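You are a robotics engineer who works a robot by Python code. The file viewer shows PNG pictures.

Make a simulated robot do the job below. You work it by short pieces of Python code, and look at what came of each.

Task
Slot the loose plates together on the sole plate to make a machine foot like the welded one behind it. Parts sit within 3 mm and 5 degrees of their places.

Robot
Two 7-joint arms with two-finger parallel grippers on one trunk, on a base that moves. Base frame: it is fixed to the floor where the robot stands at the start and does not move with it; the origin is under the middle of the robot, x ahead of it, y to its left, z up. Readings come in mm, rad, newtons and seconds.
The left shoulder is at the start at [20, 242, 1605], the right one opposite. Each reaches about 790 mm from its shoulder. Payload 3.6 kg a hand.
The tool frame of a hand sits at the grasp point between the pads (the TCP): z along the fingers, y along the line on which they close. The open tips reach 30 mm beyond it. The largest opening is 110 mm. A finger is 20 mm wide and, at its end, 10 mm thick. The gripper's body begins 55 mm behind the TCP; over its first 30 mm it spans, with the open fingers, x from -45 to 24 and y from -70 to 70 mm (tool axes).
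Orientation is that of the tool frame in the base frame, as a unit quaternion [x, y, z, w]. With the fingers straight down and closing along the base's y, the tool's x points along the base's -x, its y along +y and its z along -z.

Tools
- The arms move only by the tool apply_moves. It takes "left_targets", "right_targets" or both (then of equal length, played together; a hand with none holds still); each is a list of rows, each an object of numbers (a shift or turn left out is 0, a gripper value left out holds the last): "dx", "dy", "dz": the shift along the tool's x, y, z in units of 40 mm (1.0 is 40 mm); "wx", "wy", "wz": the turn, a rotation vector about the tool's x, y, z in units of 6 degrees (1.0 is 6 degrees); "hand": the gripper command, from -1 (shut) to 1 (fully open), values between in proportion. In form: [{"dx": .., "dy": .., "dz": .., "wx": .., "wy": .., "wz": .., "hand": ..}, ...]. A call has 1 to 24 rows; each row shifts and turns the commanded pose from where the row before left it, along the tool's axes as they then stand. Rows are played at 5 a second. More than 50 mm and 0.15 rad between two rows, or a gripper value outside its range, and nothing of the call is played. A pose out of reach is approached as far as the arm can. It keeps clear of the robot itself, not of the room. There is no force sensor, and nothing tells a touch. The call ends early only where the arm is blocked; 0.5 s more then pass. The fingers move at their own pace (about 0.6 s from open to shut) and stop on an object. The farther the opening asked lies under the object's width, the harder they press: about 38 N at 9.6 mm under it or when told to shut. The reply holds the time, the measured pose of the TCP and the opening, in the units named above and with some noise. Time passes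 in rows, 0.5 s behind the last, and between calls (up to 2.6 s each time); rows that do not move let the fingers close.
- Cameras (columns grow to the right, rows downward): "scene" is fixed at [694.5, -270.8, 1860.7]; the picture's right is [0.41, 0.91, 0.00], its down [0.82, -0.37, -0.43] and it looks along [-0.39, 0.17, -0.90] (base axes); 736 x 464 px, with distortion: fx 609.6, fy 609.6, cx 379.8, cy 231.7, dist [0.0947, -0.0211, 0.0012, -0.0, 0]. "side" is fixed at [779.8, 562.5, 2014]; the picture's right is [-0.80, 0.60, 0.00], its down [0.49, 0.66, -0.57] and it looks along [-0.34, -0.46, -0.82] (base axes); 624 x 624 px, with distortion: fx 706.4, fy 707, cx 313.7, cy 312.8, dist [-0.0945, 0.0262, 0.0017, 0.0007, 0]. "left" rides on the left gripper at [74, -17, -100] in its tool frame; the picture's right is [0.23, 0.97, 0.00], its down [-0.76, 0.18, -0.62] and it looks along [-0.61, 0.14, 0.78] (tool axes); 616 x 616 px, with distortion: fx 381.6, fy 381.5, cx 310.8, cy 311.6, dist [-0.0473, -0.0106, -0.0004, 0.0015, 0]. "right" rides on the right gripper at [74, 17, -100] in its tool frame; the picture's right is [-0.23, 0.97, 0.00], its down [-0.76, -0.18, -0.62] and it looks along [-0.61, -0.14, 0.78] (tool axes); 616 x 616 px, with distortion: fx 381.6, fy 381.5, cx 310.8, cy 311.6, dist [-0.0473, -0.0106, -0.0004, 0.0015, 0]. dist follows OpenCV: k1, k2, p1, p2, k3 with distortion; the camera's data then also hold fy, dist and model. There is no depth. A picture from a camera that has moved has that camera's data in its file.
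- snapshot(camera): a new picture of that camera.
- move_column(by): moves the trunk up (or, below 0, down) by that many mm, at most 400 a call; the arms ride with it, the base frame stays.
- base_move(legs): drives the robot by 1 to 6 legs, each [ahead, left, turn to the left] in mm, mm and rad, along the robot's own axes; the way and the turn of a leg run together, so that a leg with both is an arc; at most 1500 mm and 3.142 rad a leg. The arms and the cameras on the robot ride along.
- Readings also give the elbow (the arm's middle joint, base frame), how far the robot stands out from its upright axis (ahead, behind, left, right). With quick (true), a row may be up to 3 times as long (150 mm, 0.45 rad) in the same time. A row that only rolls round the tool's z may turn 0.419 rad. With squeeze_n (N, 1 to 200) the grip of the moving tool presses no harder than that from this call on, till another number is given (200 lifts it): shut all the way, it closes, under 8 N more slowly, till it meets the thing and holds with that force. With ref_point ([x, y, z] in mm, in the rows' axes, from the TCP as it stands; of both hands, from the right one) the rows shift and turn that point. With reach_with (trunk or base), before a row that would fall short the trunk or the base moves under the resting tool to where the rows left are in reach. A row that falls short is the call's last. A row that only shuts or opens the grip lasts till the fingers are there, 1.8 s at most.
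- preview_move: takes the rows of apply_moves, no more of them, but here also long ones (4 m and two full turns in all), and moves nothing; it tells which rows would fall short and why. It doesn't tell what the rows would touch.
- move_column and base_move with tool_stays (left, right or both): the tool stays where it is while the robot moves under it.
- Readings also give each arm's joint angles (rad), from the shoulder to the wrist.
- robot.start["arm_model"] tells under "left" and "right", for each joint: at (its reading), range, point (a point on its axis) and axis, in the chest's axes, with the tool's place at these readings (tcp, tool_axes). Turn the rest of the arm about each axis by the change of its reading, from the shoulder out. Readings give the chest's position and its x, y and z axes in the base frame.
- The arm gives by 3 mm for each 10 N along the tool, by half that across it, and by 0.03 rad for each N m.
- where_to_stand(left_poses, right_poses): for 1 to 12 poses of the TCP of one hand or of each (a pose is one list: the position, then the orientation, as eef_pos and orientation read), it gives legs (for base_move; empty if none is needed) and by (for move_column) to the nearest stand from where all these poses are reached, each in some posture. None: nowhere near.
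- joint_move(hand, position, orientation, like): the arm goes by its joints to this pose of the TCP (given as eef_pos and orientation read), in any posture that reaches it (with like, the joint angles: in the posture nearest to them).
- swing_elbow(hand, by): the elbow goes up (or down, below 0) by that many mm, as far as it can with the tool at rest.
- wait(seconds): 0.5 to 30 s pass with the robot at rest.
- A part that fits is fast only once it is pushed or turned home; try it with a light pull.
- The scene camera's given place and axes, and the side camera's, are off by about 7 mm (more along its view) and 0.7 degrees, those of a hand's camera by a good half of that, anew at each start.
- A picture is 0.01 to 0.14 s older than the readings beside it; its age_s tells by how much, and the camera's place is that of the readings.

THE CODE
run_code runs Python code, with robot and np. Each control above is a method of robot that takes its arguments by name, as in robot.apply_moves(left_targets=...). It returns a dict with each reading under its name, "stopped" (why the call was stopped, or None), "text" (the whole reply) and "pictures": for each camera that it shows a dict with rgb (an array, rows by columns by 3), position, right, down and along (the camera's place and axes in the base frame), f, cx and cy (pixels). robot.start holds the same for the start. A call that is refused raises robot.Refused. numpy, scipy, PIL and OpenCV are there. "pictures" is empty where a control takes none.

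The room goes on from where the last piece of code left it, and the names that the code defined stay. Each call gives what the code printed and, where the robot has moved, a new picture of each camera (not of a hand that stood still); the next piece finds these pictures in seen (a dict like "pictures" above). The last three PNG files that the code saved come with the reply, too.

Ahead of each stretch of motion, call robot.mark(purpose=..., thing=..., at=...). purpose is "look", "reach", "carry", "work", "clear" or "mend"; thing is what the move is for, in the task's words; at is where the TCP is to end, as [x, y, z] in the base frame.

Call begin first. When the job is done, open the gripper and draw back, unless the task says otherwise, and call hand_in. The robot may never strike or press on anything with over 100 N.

Request:
begin()

```text
The code runs in /workdir/runs/start0.
time_s: 0.0
left_eef_pos: [383.8, 148.4, 1172.2]
left_orientation: [-0.001, 1.0, 0.0, 0.0]
left_opening: 109.8
left_joint angles: [0.188, -0.087, -0.208, 1.672, 0.855, -2.389, 1.11]
left_elbow: [105.9, 207.8, 1305.4]
right_eef_pos: [290.2, -474.7, 1135.9]
right_orientation: [0.0, 1.0, 0.0, 0.0]
right_opening: 109.9
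right_joint angles: [-0.079, 0.353, 0.419, 1.641, 1.077, -2.107, 0.353]
right_elbow: [24.0, -358.1, 1316.6]
trunk travel left (down, up): [-718.0, 45.0]
robot x, y, heading: [1.4, 0.5, 0.006]
stands out: [441.0, 270.0, 299.0, 544.0]
chest position: [1.2, -0.6, 1604.5]
chest axes: [[1.0, 0.0, -0.0009], [0.0, 1.0, 0.0001], [0.0009, -0.0001, 1.0]]
at 0 s; pictures: scene, right, left, side
```

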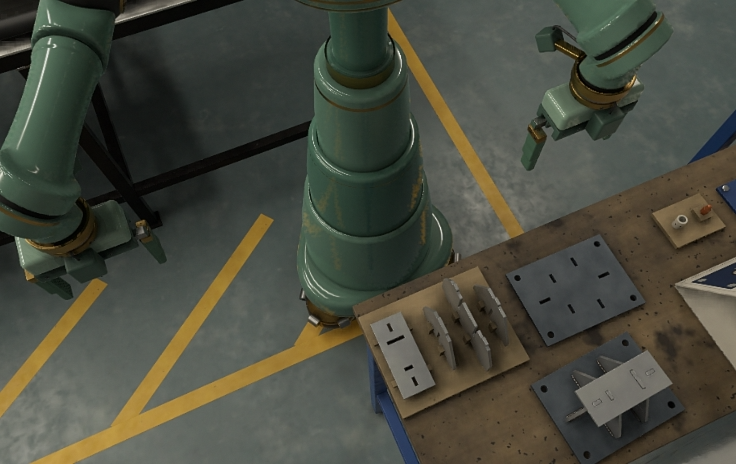

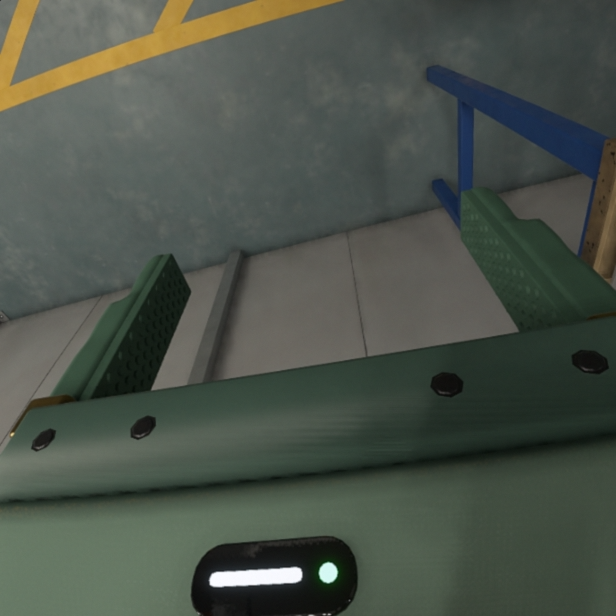

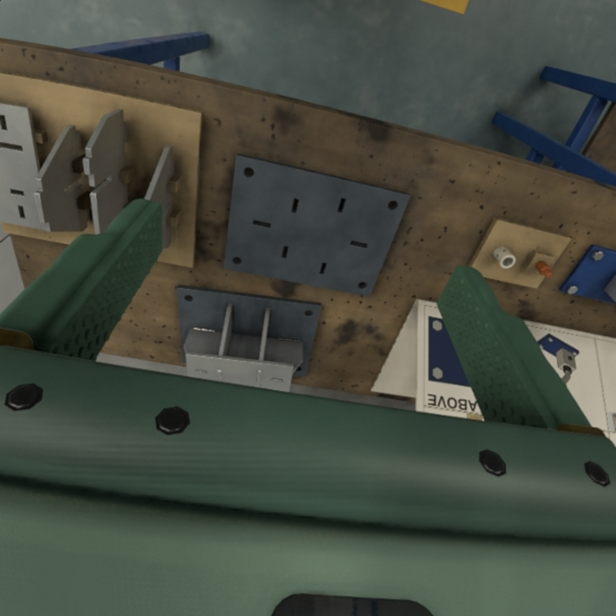

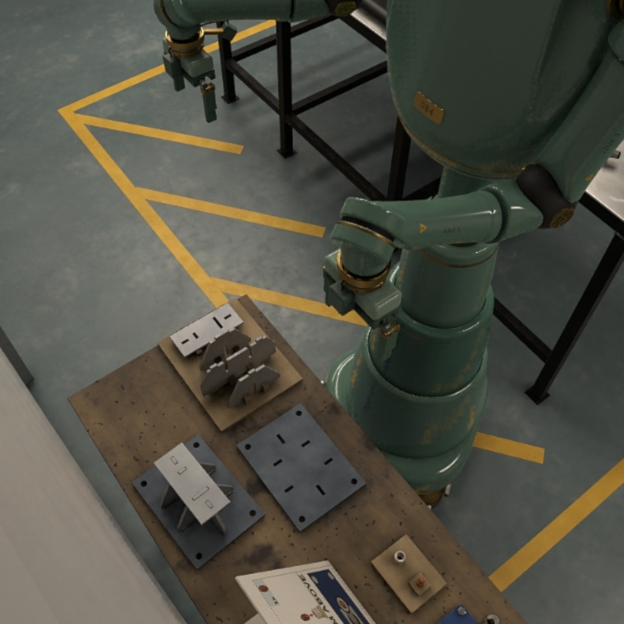

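```python
import cv2
from PIL import Image
S=robot.start
print(S.keys())
P=S['pictures']
for k,v in P.items():
    print(k,{a:(b if a!='rgb' else b.shape) for a,b in v.items()})
def crop(p,box,sc,name):
    im=Image.fromarray(p['rgb']).crop(box)
    im=im.resize((int(im.width*sc),int(im.height*sc)),Image.BICUBIC); im.save(name)
crop(P['scene'],(350,220,700,464),4,'a.png')
crop(P['side'],(120,280,380,580),4,'b.png')
crop(P['left'],(0,80,420,410),3.3,'c.png')
print(S['arm_model'])
```

```text
dict_keys(['stopped', 'text', 'time_s', 'left_eef_pos', 'left_orientation', 'left_opening', 'left_joint angles', 'left_elbow', 'right_eef_pos', 'right_orientation', 'right_opening', 'right_joint angles', 'right_elbow', 'trunk travel left (down, up)', 'robot x, y, heading', 'stands out', 'chest position', 'chest axes', 'pictures', 'arm_model'])
scene {'position': array([ 694.5, -270.8, 1860.7]), 'right': array([0.411 , 0.9117, 0.    ]), 'down': array([ 0.825 , -0.3719, -0.4256]), 'along': array([-0.388 ,  0.1749, -0.9049]), 'f': 609.6, 'cx': 379.8, 'cy': 231.7, 'fy': 609.6, 'dist': array([ 0.0947, -0.0211,  0.0012, -0.    ,  0.    ]), 'model': 'radial', 'age_s': 0.031, 'rgb': (464, 736, 3)}
right {'position': array([ 218.4, -455.9, 1234.2]), 'right': array([ 2.278e-01,  9.737e-01, -3.000e-04]), 'down': array([ 0.7625, -0.1782,  0.622 ]), 'along': array([ 0.6056, -0.1419, -0.7831]), 'f': 381.6, 'cx': 310.8, 'cy': 311.6, 'fy': 381.5, 'dist': array([-0.0473, -0.0106, -0.0004,  0.0015,  0.    ]), 'model': 'radial', 'age_s': 0.027, 'rgb': (616, 616, 3)}
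left {'position': array([ 310.5,  132.6, 1272.2]), 'right': array([-0.2293,  0.9733, -0.    ]), 'down': array([0.7606, 0.1793, 0.6239]), 'along': array([ 0.6073,  0.1431, -0.7814]), 'f': 381.6, 'cx': 310.8, 'cy': 311.6, 'fy': 381.5, 'dist': array([-0.0473, -0.0106, -0.0004,  0.0015,  0.    ]), 'model': 'radial', 'age_s': 0.038, 'rgb': (616, 616, 3)}
side {'position': array([ 779.8,  562.5, 2014. ]), 'right': array([-0.8026,  0.5965,  0.    ]), 'down': array([ 0.4913,  0.6611, -0.5671]), 'along': array([-0.3383, -0.4551, -0.8237]), 'f': 706.4, 'cx': 313.7, 'cy': 312.8, 'fy': 707.0, 'dist': array([-0.0945,  0.0262,  0.0017,  0.0007,  0.    ]), 'model': 'radial', 'age_s': 0.023, 'rgb': (624, 624, 3)}
{'left': {'at': [0.18762, -0.08639, -0.20804, 1.6722, 0.85608, -2.39005, 1.10951], 'range': [[-1.15192, 2.96706], [-0.40143, 2.56563], [-2.56563, 2.56563], [0.03491, 2.51327], [-2.86234, 2.86234], [-2.86234, 2.86234], [-3.00197, 3.00197]], 'point': [[19.6, 173.9, 0.2], [19.6, 241.9, 0.2], [37.0, 233.8, -91.4], [105.6, 209.0, -299.3], [199.9, 187.8, -299.6], [382.9, 149.4, -241.2], [382.9, 149.4, -296.2]], 'axis': [[0.0, -1.0, 0.0001], [0.9824, 0.0, 0.1868], [-0.1861, 0.0864, 0.9787], [-0.2186, -0.9748, 0.0445], [-0.9341, 0.1959, -0.2984], [-0.7758, -0.3854, 0.4996], [-0.0008, 0.0, 1.0]], 'slides': [False, False, False, False, False, False, False], 'tcp': [383.0, 149.5, -431.2], 'tool_axes': [[-1.0, 0.0, -0.0008], [0.0, 1.0, 0.0], [0.0008, 0.0, -1.0]]}, 'right': {'at': [-0.07871, 0.35203, 0.41853, 1.64009, 1.07722, -2.10574, 0.35256], 'range': [[-1.15192, 2.96706], [-0.40143, 2.56563], [-2.56563, 2.56563], [0.03491, 2.51327], [-2.86234, 2.86234], [-2.86234, 2.86234], [-3.00197, 3.00197]], 'point': [[19.6, -173.5, 0.3], [19.6, -241.5, 0.3], [12.7, -273.8, -87.3], [23.5, -360.3, -289.7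], [108.5, -403.9, -304.5], [289.6, -473.8, -278.5], [289.6, -473.8, -333.5]], 'axis': [[0.0, -1.0, 0.0001], [-0.9969, 0.0, 0.0784], [-0.0736, -0.345, -0.9357], [-0.3804, -0.8576, 0.3461], [0.9248, -0.3566, 0.1328], [0.2992, -0.8128, -0.4999], [0.0006, -0.0001, -1.0]], 'slides': [False, False, False, False, False, False, False], 'tcp': [289.7, -473.8, -468.5], 'tool_axes': [[-1.0, 0.0001, -0.0006], [0.0001, 1.0, -0.0001], [0.0006, -0.0001, -1.0]]}}
at 0 s; pictures: a.png, b.png, c.png
```

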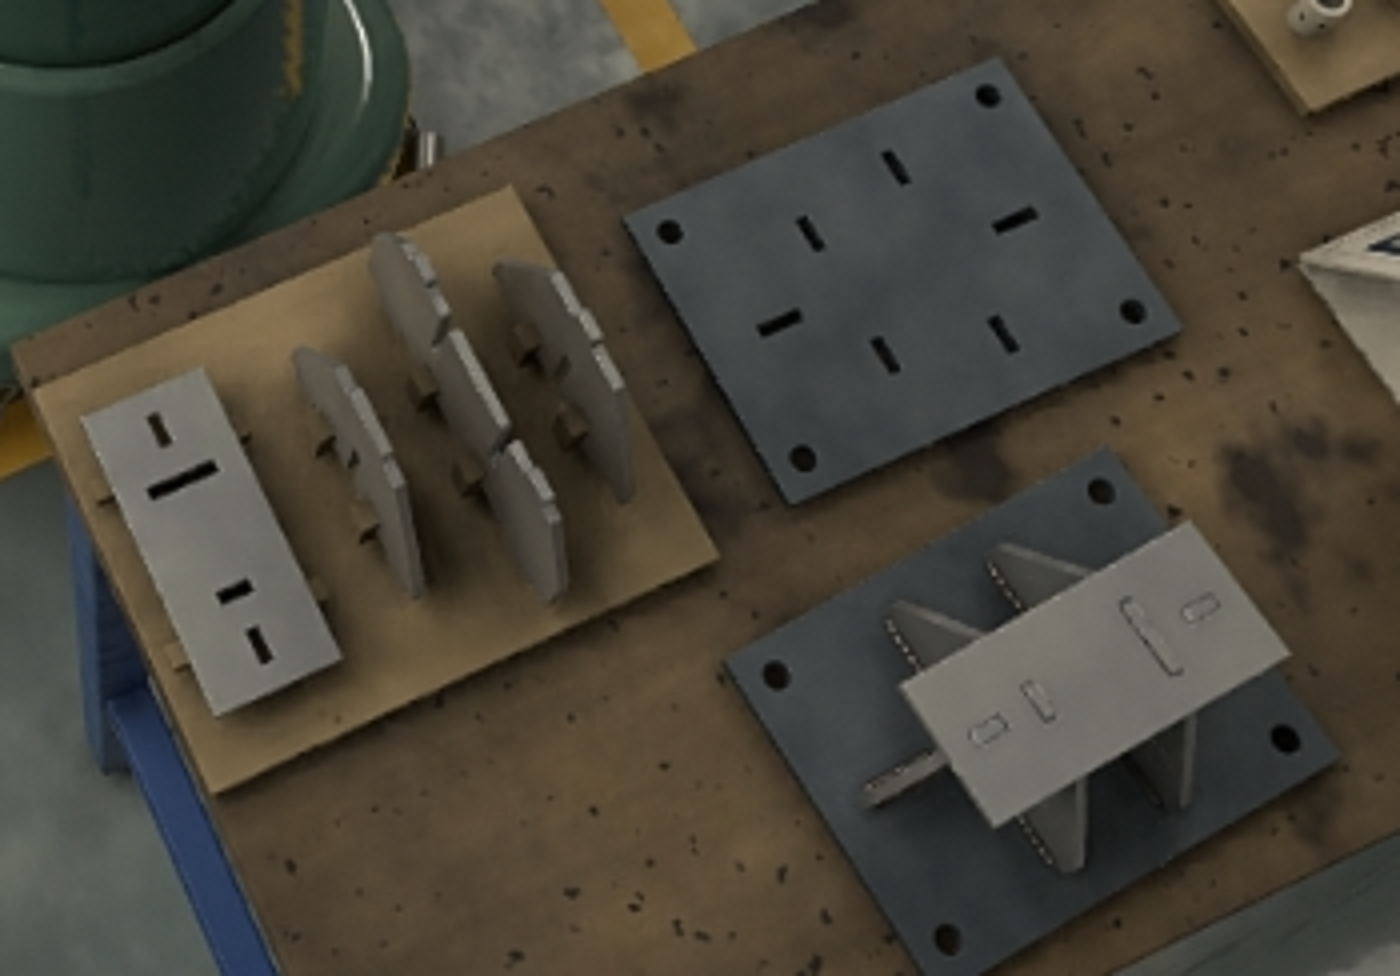

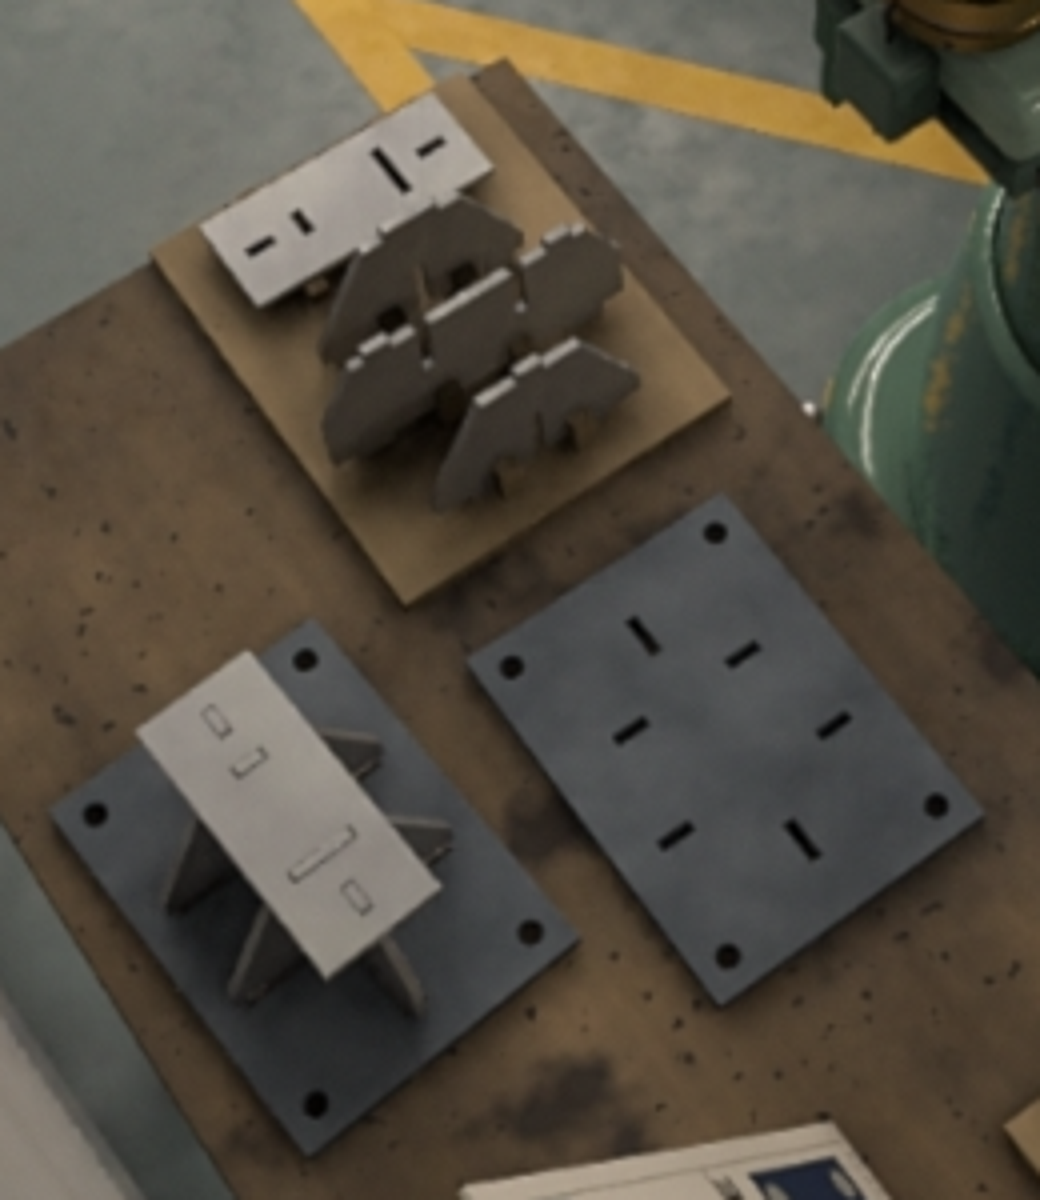

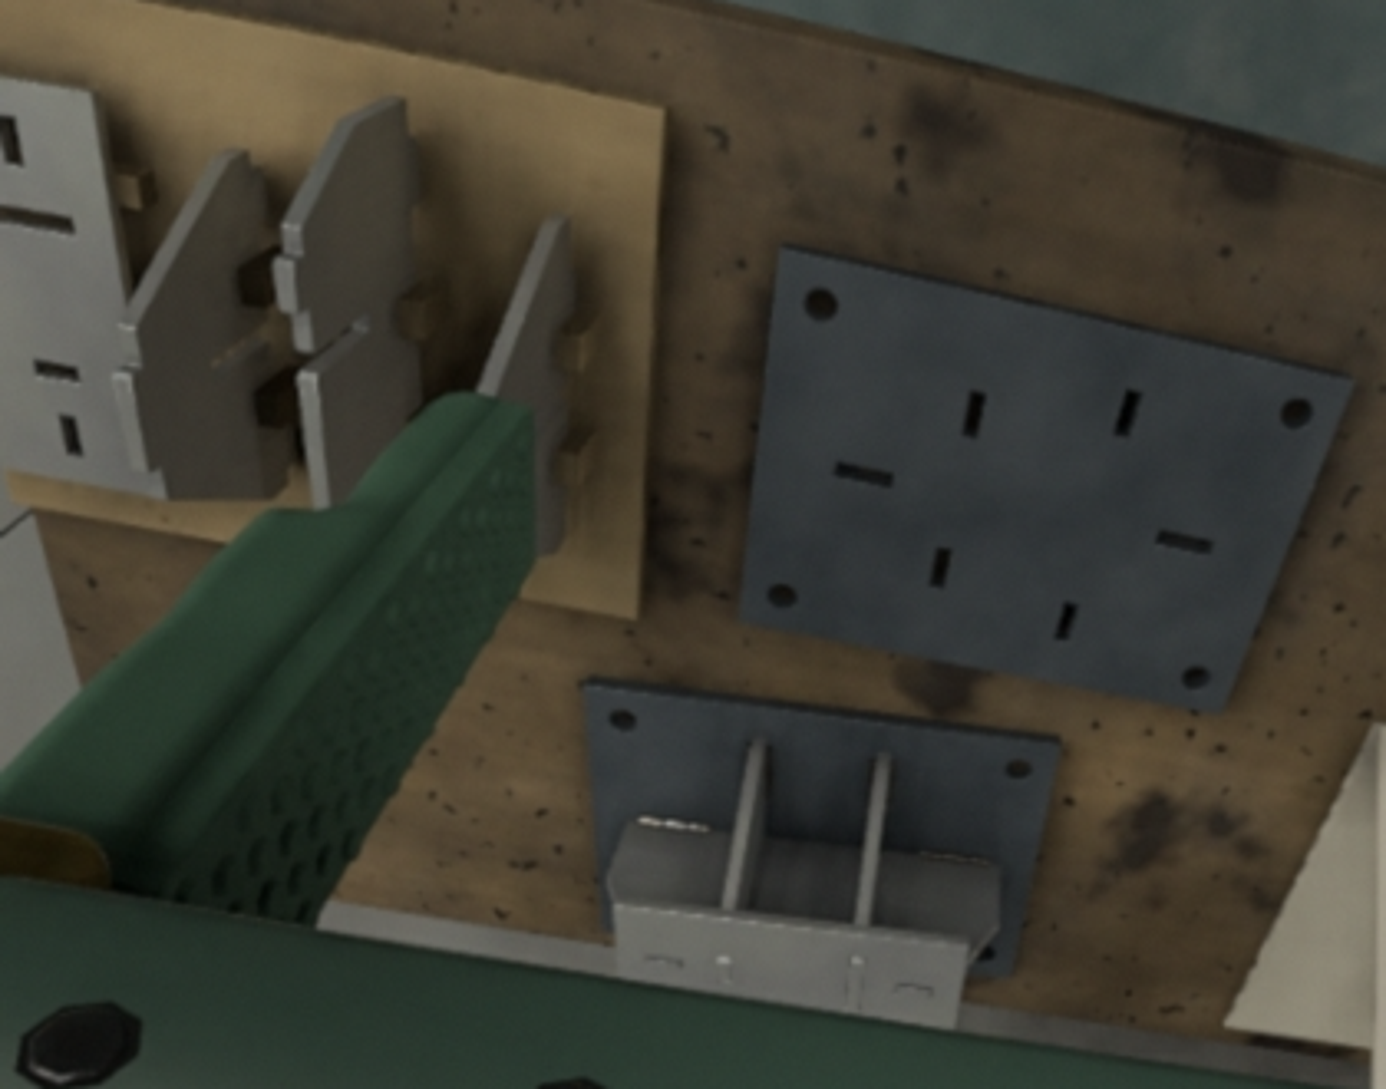

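```python
from scipy.spatial.transform import Rotation as Rot
from scipy.optimize import least_squares
def avg(cam,n=8):
    ims=[];pos=[];Rs=[];eef=[];ori=[]
    for i in range(n):
        r=robot.snapshot(camera=cam)
        p=r['pictures'][cam]; ims.append(p['rgb'].astype(float)); pos.append(p['position']); Rs.append(np.array([p['right'],p['down'],p['along']]))
        if 'left_eef_pos' in r:
            h='right' if cam=='right' else 'left'
            eef.append(r[h+'_eef_pos']); ori.append(r[h+'_orientation'])
    q=dict(p); q['f32']=np.mean(ims,0); q['rgb']=np.clip(q['f32']+.5,0,255).astype(np.uint8)
    q['position']=np.mean(pos,0); R=np.mean(Rs,0); u,s,vt=np.linalg.svd(R); R=u@vt
    q['right'],q['down'],q['along']=R
    q['sd']=np.std(pos,0); q['eef']=eef; q['ori']=ori; q['keys']=list(r.keys())
    return q
A0={c:avg(c,8) for c in ['scene','side','left']}
for c in A0: print(c,A0[c]['position'],A0[c]['sd'],A0[c]['keys'])
print(A0['left']['eef'],A0['left']['ori'])
def crop(p,box,sc,name,gam=0.7,grid=10):
    a=p['f32'] if 'f32' in p else p['rgb'].astype(np.float32)
    x0,y0,x1,y1=box
    a=a[y0:y1,x0:x1].astype(np.float32)
    a=cv2.resize(a,None,fx=sc,fy=sc,interpolation=cv2.INTER_CUBIC)
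    a=np.clip(a/np.percentile(a,99.9),0,1)**gam*255
    a=np.ascontiguousarray(a.astype(np.uint8))
    if grid:
        for x in range((x0//grid+1)*grid,x1,grid):
            X=int((x-x0+.5)*sc); cv2.line(a,(X,0),(X,8),(255,255,0),1); cv2.putText(a,str(x),(X-12,20),0,0.35,(255,255,0),1)
        for y in range((y0//grid+1)*grid,y1,grid):
            Y=int((y-y0+.5)*sc); cv2.line(a,(0,Y),(8,Y),(255,255,0),1); cv2.putText(a,str(y),(10,Y+4),0,0.35,(255,255,0),1)
    Image.fromarray(a).save(name); return a
crop(A0['scene'],(360,265,530,415),8,'a.png')
crop(A0['side'],(160,295,310,435),9,'b.png')
crop(A0['left'],(0,95,200,270),7,'c.png')
```

```text
scene [ 694.5 -270.8 1860.7] [0.00000000e+00 0.00000000e+00 2.27373675e-13] ['stopped', 'text', 'taken', 'pictures']
side [ 779.8  562.5 2014. ] [1.13686838e-13 0.00000000e+00 0.00000000e+00] ['stopped', 'text', 'taken', 'pictures']
left [ 310.5  132.6 1272.2] [0. 0. 0.] ['stopped', 'text', 'taken', 'pictures']
[] []
at 0 s; pictures: a.png, b.png, c.png
```

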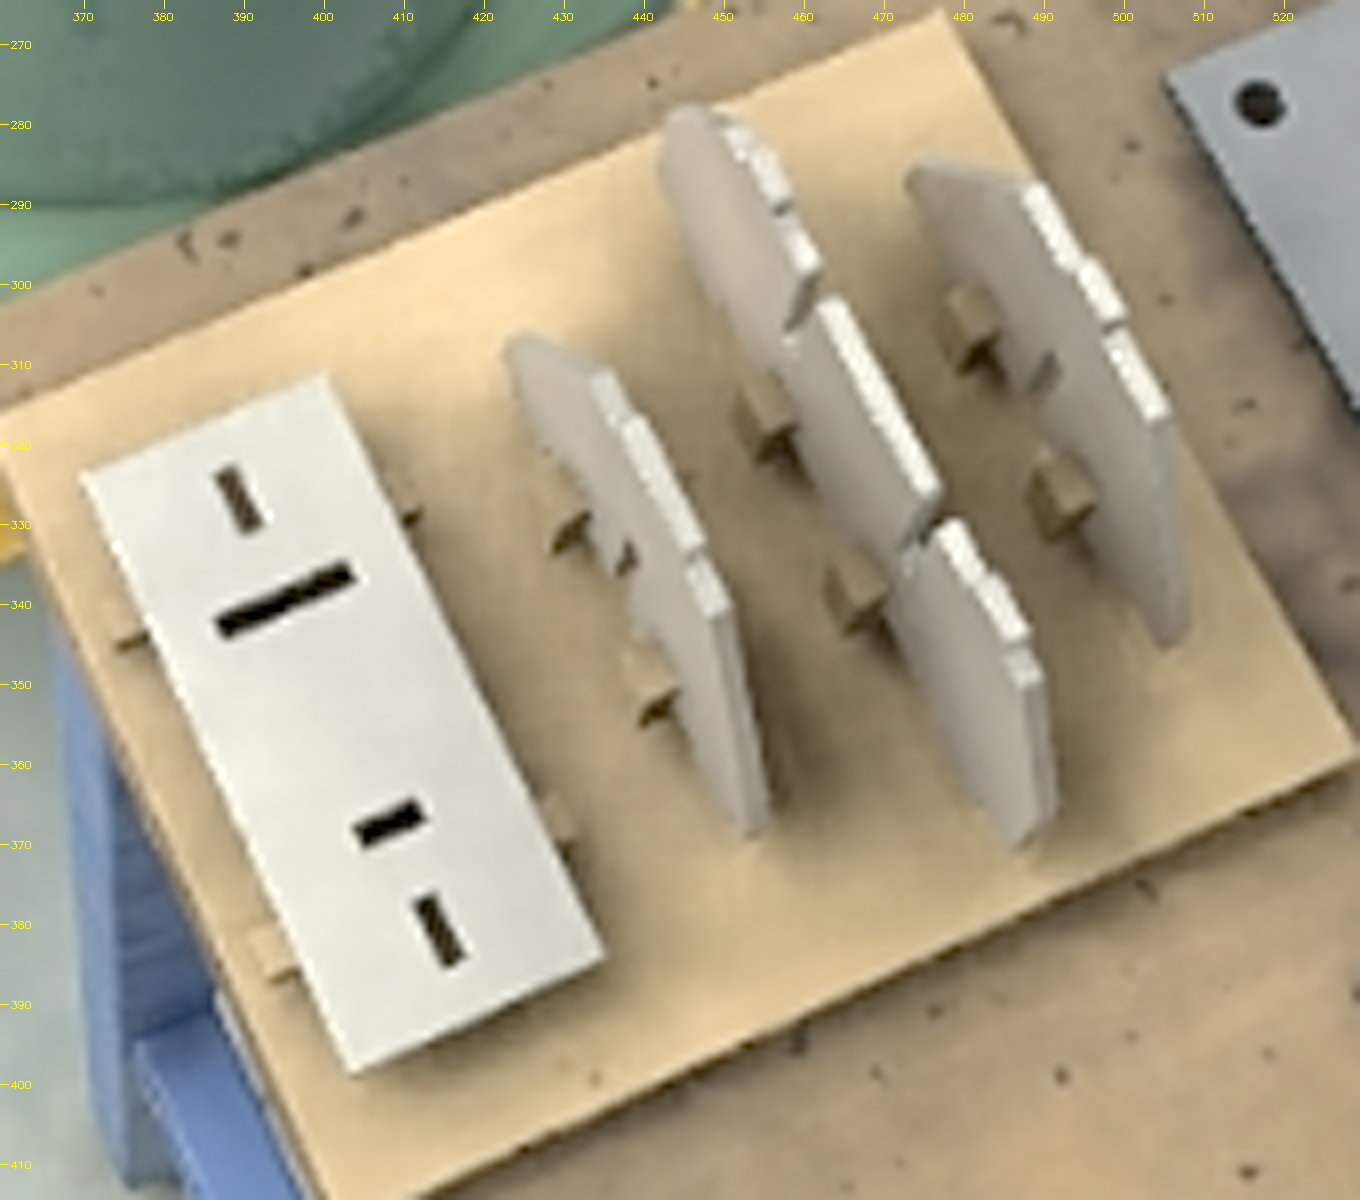

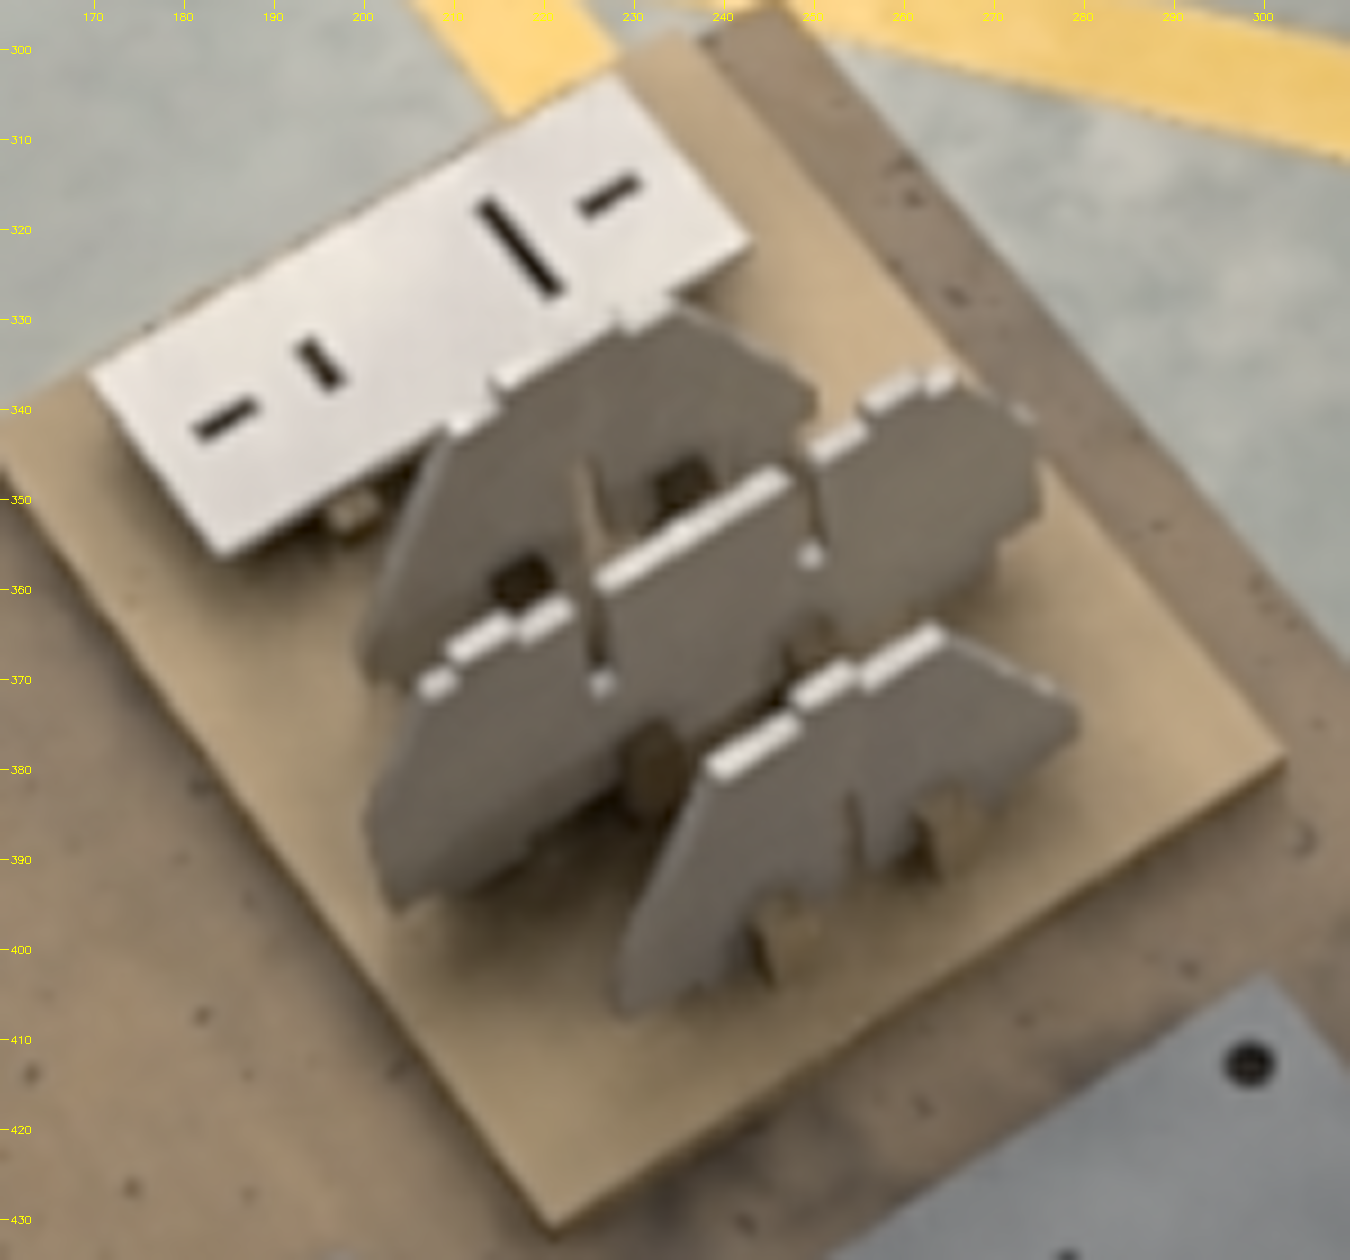

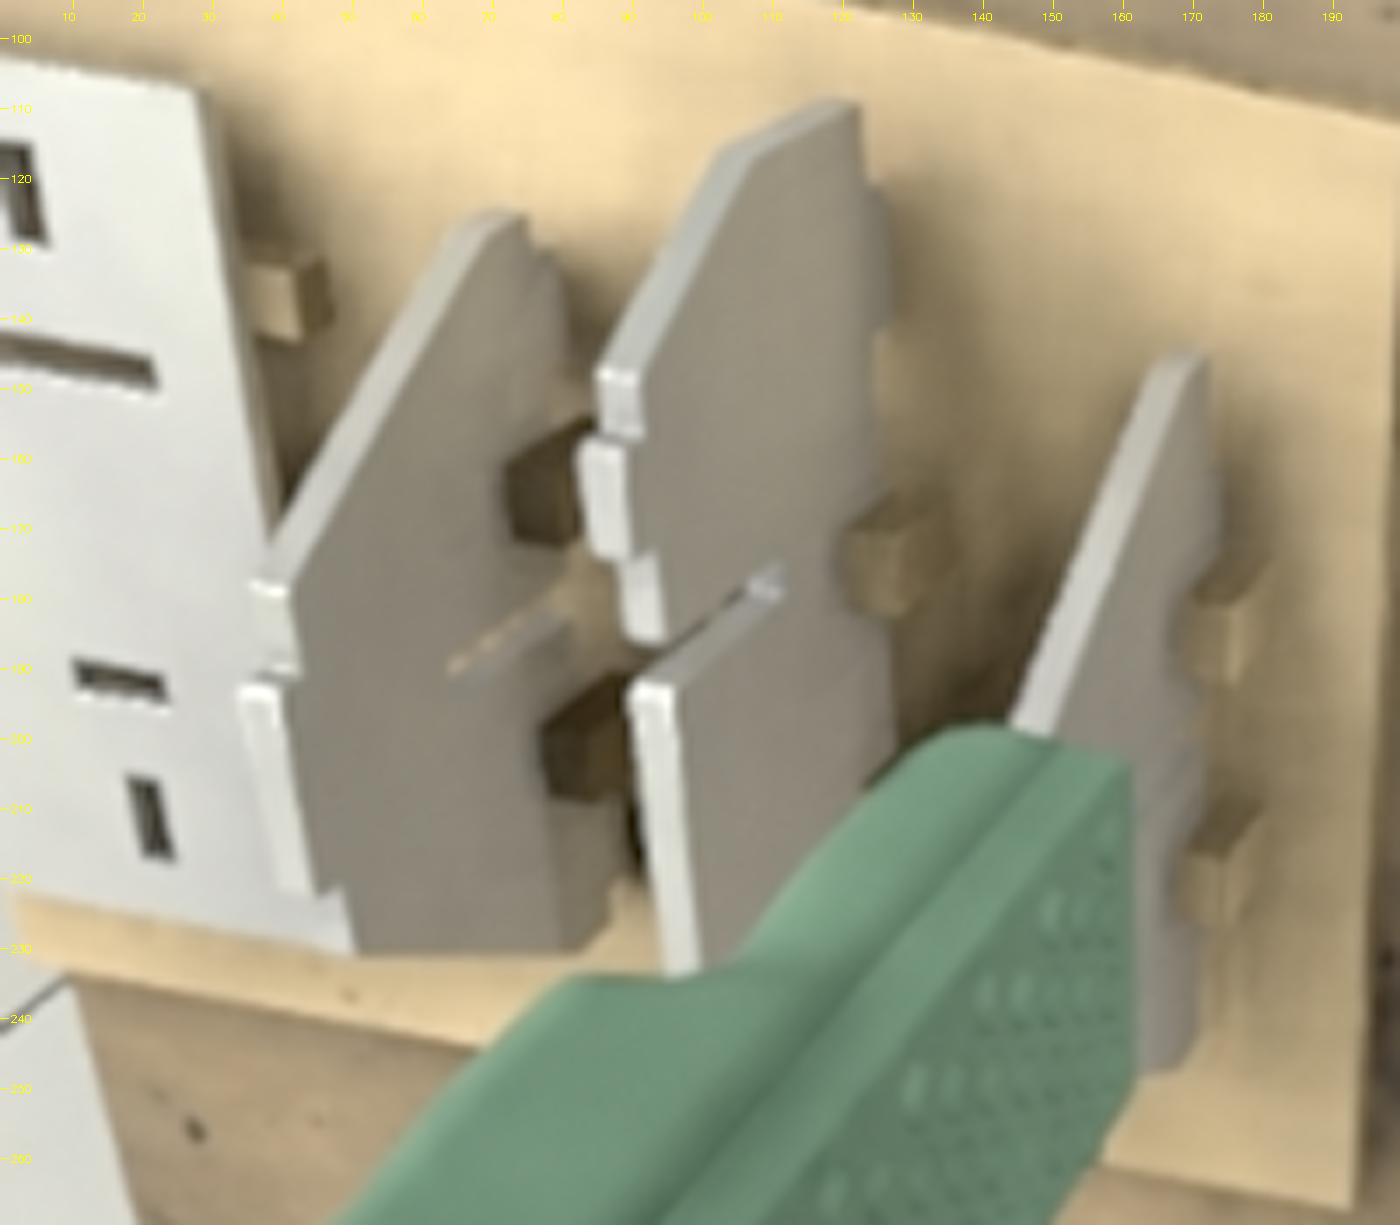

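```python
def camR(p): return np.array([p['right'],p['down'],p['along']])
def proj(p,X,R=None,C=None):
    R=camR(p) if R is None else R; C=p['position'] if C is None else C
    X=np.atleast_2d(np.asarray(X,float)); c=(X-C)@R.T
    x=c[:,0]/c[:,2]; y=c[:,1]/c[:,2]; k1,k2,p1,p2,k3=p['dist']; r2=x*x+y*y
    rad=1+k1*r2+k2*r2**2+k3*r2**3
    xd=x*rad+2*p1*x*y+p2*(r2+2*x*x); yd=y*rad+p1*(r2+2*y*y)+2*p2*x*y
    return np.stack([p['f']*xd+p['cx'],p['fy']*yd+p['cy']],1)
def rays(p,uv,R=None):
    R=camR(p) if R is None else R
    K=np.array([[p['f'],0,p['cx']],[0,p['fy'],p['cy']],[0,0,1]])
    n=cv2.undistortPointsIter(np.asarray(uv,float).reshape(-1,1,2),K,np.array(p['dist'],float),None,None,(3,50,1e-10)).reshape(-1,2)
    d=np.c_[n,np.ones(len(n))]@R
    return d/np.linalg.norm(d,axis=1)[:,None]
def onz(p,uv,z):
    d=rays(p,uv); t=(z-p['position'][2])/d[:,2]; return p['position']+d*t[:,None]
def tri(obs):
    A=np.zeros((3,3));b=np.zeros(3)
    for p,uv in obs:
        d=rays(p,[uv])[0]; M=np.eye(3)-np.outer(d,d); A+=M; b+=M@p['position']
    X=np.linalg.solve(A,b); return X,[np.round(proj(p,X)[0]-uv,2) for p,uv in obs]
def gray(p): return (p['f32'] if 'f32' in p else p['rgb'].astype(float)).mean(2)
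def blob(p,uv,r=9,frac=0.5):
    g=gray(p); u,v=int(round(uv[0])),int(round(uv[1]))
    x0=max(u-r,0);y0=max(v-r,0)
    w=g[y0:v+r+1,x0:u+r+1]
    bg=np.percentile(w,65); lo=w[max(v-y0-2,0):v-y0+3,max(u-x0-2,0):u-x0+3].min()
    m=(w<lo+(bg-lo)*frac).astype(np.uint8); n,l=cv2.connectedComponents(m)
    ys,xs=np.nonzero(m); i=np.argmin((xs-(u-x0))**2+(ys-(v-y0))**2); mm=(l==l[ys[i],xs[i]]).astype(np.uint8)
    md=cv2.dilate(mm,np.ones((3,3)))>0
    ring=(cv2.dilate(mm,np.ones((7,7)))>0)&~(cv2.dilate(mm,np.ones((5,5)))>0)
    bg=np.median(w[ring]); lo=np.percentile(w[mm>0],60)
    wt=np.clip((bg-w)/(bg-lo),0,1)*md
    Y,X=np.mgrid[:w.shape[0],:w.shape[1]]
    return np.array([(wt*X).sum()/wt.sum()+x0,(wt*Y).sum()/wt.sum()+y0])
sc=lambda x,y:(350+x/4-.5,220+y/4-.5); sd=lambda x,y:(120+x/4-.5,280+y/4-.5); lf=lambda x,y:(x/3.3-.5,80+y/3.3-.5)
F={ # name: scene, side, left
'h_nr':(sc(670,232),sd(715,532),lf(820,303)),
'h_nl':(sc(988,96),sd(936,805),lf(1296,412)),
'h_fr':(sc(803,459),sd(511,667),lf(782,595)),
'h_fl':(sc(1133,311),sd(728,956),lf(1196,677)),
'w_r':(sc(779,322),sd(644,636),lf(863,475)),
'w_l':(sc(1016,220),sd(802,839),lf(1184,542)),
'r_nr':(sc(811,233),sd(742,654),lf(974,414)),
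'r_fr':(sc(886,355),sd(631,730),lf(940,567)),
'r_nl':(sc(896,167),sd(834,725),lf(1127,413)),
'r_fl':(sc(1003,334),sd(676,836),lf(1066,621)),
'm_nr':(sc(776,675),sd(305,660),lf(622,719)),
'm_nl':(sc(1101,491),sd(530,932),lf(1018,768)),
'm_fr':(sc(947,939),sd(95,814),None),
'm_fl':(sc(1286,739),sd(316,1104),None),
'c_n':(sc(160,430),sd(431,149),None),
'c_long':(sc(182,479),sd(391,170),None),
'c_short':(sc(235,591),sd(302,221),lf(57,371)),
'c_f':(sc(260,645),sd(260,246),lf(71,435)),
}
O0={}
for k,v in F.items():
    O0[k]={c:blob(A0[c],uv,12) for c,uv in zip(['scene','side','left'],v) if uv is not None}
    X,res=tri([(A0[c],uv) for c,uv in O0[k].items()]); print(k,X.round(1),res)
```

```text
h_nr [455.3  96.  878.1] [array([1.22, 3.62]), array([ 5.37, -0.98]), array([-3.99,  2.01])]
h_nl [455.2 253.6 877.8] [array([1.37, 3.08]), array([ 5.31, -1.66]), array([-3.71,  1.97])]
h_fr [563.7  96.1 877.5] [array([1.64, 4.32]), array([ 5.85, -0.81]), array([-3.54,  1.49])]
h_fl [563.6 254.  877.1] [array([1.92, 3.71]), array([ 5.77, -1.52]), array([-3.16,  1.27])]
w_r [509.5 117.9 877.8] [array([1.49, 3.78]), array([ 5.59, -0.88]), array([-3.9 ,  1.63])]
w_l [509.3 232.2 877.4] [array([1.55, 3.46]), array([ 5.52, -1.48]), array([-3.37,  1.61])]
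r_nr [479.9 150.2 877.9] [array([1.32, 3.46]), array([ 5.37, -1.11]), array([-3.72,  1.84])]
r_fr [538.9 150.3 877.5] [array([1.61, 3.87]), array([ 5.65, -1.05]), array([-3.46,  1.5 ])]
r_nl [468.1 199.5 877.7] [array([1.34, 3.26]), array([ 5.33, -1.37]), array([-3.67,  1.91])]
r_fl [550.7 199.7 877.2] [array([1.76, 3.79]), array([ 5.77, -1.25]), array([-3.39,  1.42])]
m_nr [634.4  40.7 877.4] [array([1.87, 4.95]), array([ 6.03, -0.44]), array([-3.48,  1.29])]
m_nl [622.9 198.2 877.2] [array([2.15, 4.29]), array([ 6.07, -1.21]), array([-3.03,  1.16])]
m_fr [743.3  46.7 883.9] [array([3.17, 6.51]), array([ 5.05, -2.72])]
m_fl [732.2 203.8 881.8] [array([3.18, 5.62]), array([ 4.82, -2.86])]
c_n [ 453.8 -142.4  905.9] [array([1.74, 4.46]), array([ 3.19, -2.37])]
c_long [ 475.9 -142.5  905.4] [array([1.78, 4.57]), array([ 3.28, -2.36])]
c_short [ 521.9 -142.5  893.7] [array([0.77, 5.01]), array([5.53, 0.17]), array([-4.8 ,  1.77])]
c_f [ 544.7 -142.6  893.7] [array([0.93, 5.24]), array([5.64, 0.22]), array([-4.86,  1.62])]
at 0 s; pictures: none, as the robot has not moved
```

```python
names=list(O0.keys())
cams=['scene','side','left']
def unpack(x):
    cs={}
    for i,c in enumerate(cams):
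        d=x[6*i:6*i+6]; R=Rot.from_rotvec(d[3:]).as_matrix()@camR(A0[c]); C=A0[c]['position']+d[:3]@camR(A0[c]); cs[c]=(R,C)
    zs,zm,zc=x[18:21]; pts={}
    for j,n in enumerate(names):
        pts[n]=np.r_[x[21+2*j:23+2*j], zm if n[0]=='m' else zc if n[0]=='c' else zs]
    return cs,pts
def res(x):
    cs,pts=unpack(x); r=[]
    for n in names:
        for c,uv in O0[n].items(): r+=list((proj(A0[c],pts[n],*cs[c])[0]-uv)/0.15)
    for i,c in enumerate(cams):
        s=0.55 if c=='left' else 1
        r+=list(x[6*i:6*i+3]/(np.array([3.5,3.5,6])*s))+list(x[6*i+3:6*i+6]/(0.007*s))
    r.append((x[18]-x[19])/0.1)
    return np.array(r)
x0=np.r_[np.zeros(18),877,877,895,np.concatenate([tri([(A0[c],uv) for c,uv in O0[k].items()])[0][:2] for k in names])]
sol=least_squares(res,x0,loss='soft_l1',x_scale='jac'); cs,pts=unpack(sol.x)
print(sol.x[:18].reshape(3,6).round(4), np.sqrt(np.mean(res(sol.x)[:-19]**2))*0.15)
for n in names: print(n,pts[n].round(2))
def withpose(p,R,C):
    q=dict(p); q['right'],q['down'],q['along']=R; q['position']=C; return q
B0={c:withpose(A0[c],*cs[c]) for c in cams}
za=lambda x,y:(360+x/8-.5,265+y/8-.5); zb=lambda x,y:(160+x/9-.5,295+y/9-.5); zc=lambda x,y:(x/7-.5,95+y/7-.5)
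def T(name,a=None,b=None,c=None):
    obs=[]
    if a: obs.append((B0['scene'],za(*a)))
    if b: obs.append((B0['side'],zb(*b)))
    if c: obs.append((B0['left'],zc(*c)))
    X,r=tri(obs); print(name,X.round(1),r); return X
T('cap n r',(80,477),(611,72)); T('cap n l',(325,373),(751,238),(200,90)); T('cap f r',(353,1076),(88,372)); T('cap f l',(605,955),(222,558))
T('board f l',(1360,752),(552,1225),(1354,1207))
T('web mid n',(828,300),(783,473),(653,686)); T('web mid f',(932,494),(600,585))
T('web tab n c',(768,172),(892,392),(603,498)); T('web tab f c',(1002,610),(480,638))
T('web slot bot n',(792,340),(811,555),(765,588)); T('web slot bot f',(908,570),(602,684))
T('ribA tab c',(664,484),None,(277,788)); 
T('ribB tab c',(1101,288),(823,686)); T('ribB n',(1033,186),(938,630)); T('ribB f',(1158,416),(714,771))
T('model top long',None,None,None) if 0 else None
for nm,a,b in [('mt1',sc(901,684),sd(249,651)),('mt2',sc(1187,520),sd(440,886)),('mt3',sc(1291,655),sd(329,978)),('mt4',sc(993,827),sd(136,733)),('tab corner',sc(12,345),sd(505,58))]:
    X,r=tri([(B0['scene'],a),(B0['side'],b)]); print(nm,X.round(1),r)
print(onz(B0['scene'],[(690,165),(355,305),(420,462)],870))
```

```text
[[ 1.9846e+00  2.7642e+00 -7.2729e+00  4.0000e-04  2.6000e-03  1.3000e-03]
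 [ 5.3070e-01 -5.6700e-01  4.6392e+00  8.0000e-04 -1.0100e-02  5.3000e-03]
 [ 1.7830e-01 -4.2120e-01 -1.2926e+00 -5.0000e-03  2.4000e-03 -2.1000e-03]] 0.05301026786705228
h_nr [451.01  98.17 873.11]
h_nl [451.21 256.84 873.11]
h_fr [560.04  98.19 873.11]
h_fl [560.16 256.74 873.11]
w_r [505.64 120.21 873.11]
w_l [505.63 235.09 873.11]
r_nr [475.87 152.71 873.11]
r_fr [535.26 152.68 873.11]
r_nl [464.07 202.31 873.11]
r_fl [547.1  202.3  873.11]
m_nr [630.87  42.48 873.13]
m_nl [619.63 200.59 873.13]
m_fr [739.56  50.31 873.13]
m_fl [728.3  208.63 873.13]
c_n [ 445.53 -141.86  888.97]
c_long [ 468.19 -141.78  888.97]
c_short [ 517.68 -141.63  888.97]
c_f [ 540.64 -141.66  888.97]
cap n r [ 427.3 -169.5  888.3] [array([0.01, 0.02]), array([ 0.01, -0.01])]
cap n l [ 427.5 -114.1  889. ] [array([-0.12, -0.25]), array([0.02, 0.48]), array([-0.86, -0.01])]
cap f r [ 558.3 -169.1  889.2] [array([-0.09, -0.25]), array([-0.18,  0.11])]
cap f l [ 558.1 -113.9  888.2] [array([0.05, 0.12]), array([ 0.09, -0.06])]
board f l [581.4  46.5 873.9] [array([0.11, 0.07]), array([0.18, 0.09]), array([-0.33, -0.02])]
web mid n [471.5 -27.9 950.2] [array([-0.27, -0.06]), array([0.13, 0.11]), array([0.05, 0.46])]
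web mid f [514.5 -27.7 950.8] [array([-0.02, -0.05]), array([-0.04,  0.02])]
web tab n c [445.2 -28.  956.3] [array([-0.11,  0.18]), array([ 0.13, -0.26]), array([0.64, 0.36])]
web tab f c [541.  -27.9 957. ] [array([-0.01, -0.03]), array([-0.02,  0.01])]
web slot bot n [468.7 -28.1 916.9] [array([0.88, 0.05]), array([-0.47, -0.13]), array([-0.59, -1.54])]
web slot bot f [517.9 -29.2 912.9] [array([-0.19, -0.47]), array([-0.37,  0.25])]
ribA tab c [492.7 -75.3 956.1] [array([-0.37, -0.15]), array([0.55, 0.53])]
ribB tab c [493.4  19.9 957.4] [array([0.13, 0.31]), array([ 0.24, -0.17])]
ribB n [467.6  19.8 951.8] [array([0., 0.]), array([ 0., -0.])]
ribB f [518.8  19.5 950.5] [array([0.08, 0.19]), array([ 0.15, -0.11])]
mt1 [656.7  59.  946.9] [array([0.04, 0.08]), array([ 0.07, -0.04])]
mt2 [647.5 188.  947.4] [array([0.16, 0.31]), array([ 0.27, -0.17])]
mt3 [702.4 193.2 946.5] [array([-0.12, -0.23]), array([-0.2 ,  0.12])]
mt4 [711.7  62.2 945.3] [array([0.07, 0.15]), array([ 0.12, -0.07])]
tab corner [ 379.1 -180.6  864.7] [array([-0.01, -0.04]), array([-0.03,  0.02])]
[[ 383.33872999  499.90036368  870.        ]
 [ 381.35902367 -176.69967266  870.        ]
 [ 649.24558938 -183.61358092  870.        ]]
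at 0 s; pictures: none, as the robot has not moved
```

```python
def Rz_tool(yaw):  # fingers down; yaw about base z from the default
    return Rot.from_euler('z',yaw,degrees=True)*Rot.from_quat([0,1,0,0])
def pose(p,yaw): return list(map(float,p))+list(map(float,Rz_tool(yaw).as_quat()))
ps=[pose((493,-28,950),0),pose((506,178,940),-90),pose((506,178,1040),-90),pose((511,-75,950),0),pose((524,202,940),0),pose((493,-142,910),0),pose((493,-142,1030),0)]
r=robot.where_to_stand(left_poses=ps); print(r['text'] if r else r)
for i in range(4):
    r=robot.wait(seconds=0.5); s=robot.snapshot(camera='left')['pictures']['left']
    print(r['left_eef_pos'],r['left_orientation'],r['left_joint angles'],r['robot x, y, heading'],r['chest position'],s['position'],s['right'],s['along'])
print(r['text'])
```

```text
legs: [[75.0, -75.0, 0.0]]
by: -400.0
[383.8, 148.5, 1172.1] [-0.001, 1.0, 0.0, 0.0] [0.188, -0.086, -0.208, 1.672, 0.855, -2.389, 1.11] [1.4, 0.5, 0.006] [1.2, -0.6, 1604.5] [ 310.5  132.6 1272.2] [-2.293e-01  9.733e-01  3.000e-04] [ 0.6072  0.1433 -0.7815]
[383.8, 148.5, 1172.2] [-0.001, 1.0, 0.0, 0.0] [0.188, -0.086, -0.208, 1.672, 0.855, -2.389, 1.11] [1.4, 0.5, 0.006] [1.2, -0.6, 1604.5] [ 310.5  132.6 1272.2] [-2.294e-01  9.733e-01  1.000e-04] [ 0.6073  0.1431 -0.7814]
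[383.8, 148.4, 1172.2] [-0.001, 1.0, 0.0, 0.0] [0.188, -0.087, -0.208, 1.672, 0.855, -2.389, 1.11] [1.4, 0.5, 0.006] [1.2, -0.6, 1604.5] [ 310.5  132.6 1272.2] [-0.2294  0.9733 -0.    ] [ 0.6073  0.1431 -0.7814]
[383.8, 148.4, 1172.2] [-0.001, 1.0, 0.0, 0.0] [0.188, -0.087, -0.208, 1.672, 0.855, -2.389, 1.11] [1.4, 0.5, 0.006] [1.2, -0.6, 1604.5] [ 310.5  132.6 1272.2] [-0.2293  0.9733 -0.    ] [ 0.6073  0.1431 -0.7814]
time_s: 2.0
left_eef_pos: [383.8, 148.4, 1172.2]
left_orientation: [-0.001, 1.0, 0.0, 0.0]
left_opening: 109.8
left_joint angles: [0.188, -0.087, -0.208, 1.672, 0.855, -2.389, 1.11]
left_elbow: [105.9, 207.8, 1305.4]
right_eef_pos: [290.2, -474.7, 1135.9]
right_orientation: [0.0, 1.0, 0.0, 0.0]
right_opening: 109.9
right_joint angles: [-0.079, 0.353, 0.419, 1.641, 1.077, -2.107, 0.353]
right_elbow: [24.0, -358.1, 1316.6]
trunk travel left (down, up): [-718.0, 45.0]
robot x, y, heading: [1.4, 0.5, 0.006]
stands out: [441.0, 270.0, 299.0, 544.0]
chest position: [1.2, -0.6, 1604.5]
chest axes: [[1.0, 0.0, -0.0009], [0.0, 1.0, 0.0001], [0.0009, -0.0001, 1.0]]
at 2 s; pictures: scene, side
```

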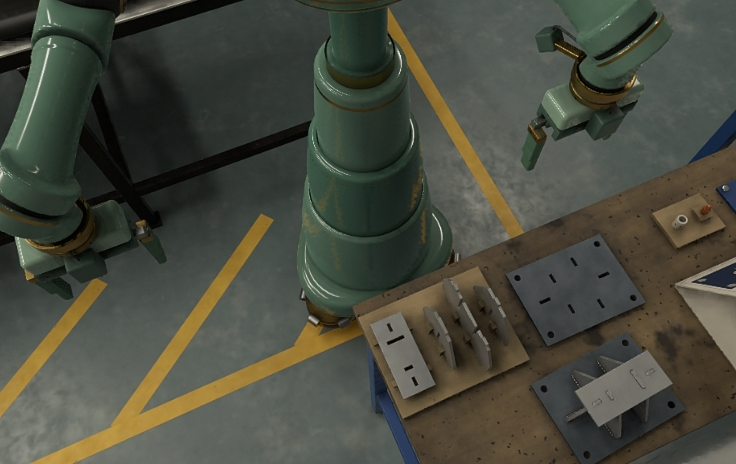

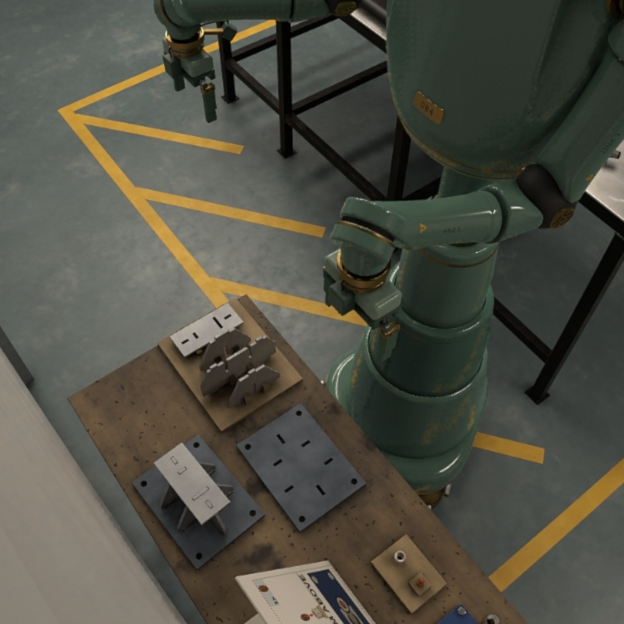

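```python
VIEWS=[]
LAST=r
def rec(name,r,n=5,fixed=False):
    global LAST
    LAST=r
    q=avg('left',n); q['name']=name; q['tcp']=np.array(r['left_eef_pos'],float); q['quat']=np.array(r['left_orientation'],float); q['open']=r['left_opening']; q['joints']=r['left_joint angles']
    VIEWS.append(q)
    Rt=Rot.from_quat(q['quat']).as_matrix()
    print(name,'tcp',q['tcp'],'quat',q['quat'],'open',q['open'],'stopped',r['stopped'],'cam in tool',(Rt.T@(q['position']-q['tcp'])).round(2),'j',q['joints'],'chest',r['chest position'])
    return q
v0=rec('start',r,8)
robot.mark(purpose='reach',thing='long web plate',at=[384,148,1022])
r=robot.move_column(by=-150)
print(r['text'])
v1=rec('col',r)
Image.fromarray(v1['rgb']).resize((1232,1232),Image.BICUBIC).save('a.png')
```

```text
start tcp [ 383.8  148.4 1172.2] quat [-0.001  1.     0.     0.   ] open 109.8 stopped None cam in tool [  73.33  -15.65 -100.  ] j [0.188, -0.087, -0.208, 1.672, 0.855, -2.389, 1.11] chest [1.2, -0.6, 1604.5]
time_s: 4.4
left_eef_pos: [384.2, 148.0, 1023.2]
left_orientation: [-0.001, 1.0, 0.0, 0.0]
left_opening: 109.8
left_joint angles: [0.187, -0.091, -0.206, 1.688, 0.855, -2.4, 1.114]
left_elbow: [106.4, 205.5, 1155.9]
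right_eef_pos: [290.9, -474.6, 986.9]
right_orientation: [0.0, 1.0, 0.0, 0.0]
right_opening: 109.9
right_joint angles: [-0.183, 0.654, 0.155, 1.655, 1.262, -1.866, 0.522]
right_elbow: [6.4, -434.5, 1209.3]
trunk travel left (down, up): [-568.0, 195.0]
robot x, y, heading: [1.4, 0.5, 0.006]
stands out: [441.0, 270.0, 300.0, 544.0]
chest position: [4.5, 0.1, 1454.7]
chest axes: [[0.9999, 0.0, -0.0116], [0.0, 1.0, 0.0001], [0.0116, -0.0001, 0.9999]]
col tcp [ 384.2  148.  1023.2] quat [-0.001  1.     0.     0.   ] open 109.8 stopped None cam in tool [  75.33  -16.65 -100.2 ] j [0.187, -0.091, -0.206, 1.688, 0.855, -2.4, 1.114] chest [4.5, 0.1, 1454.7]
at 4 s; pictures: scene, right, left, side, a.png
```

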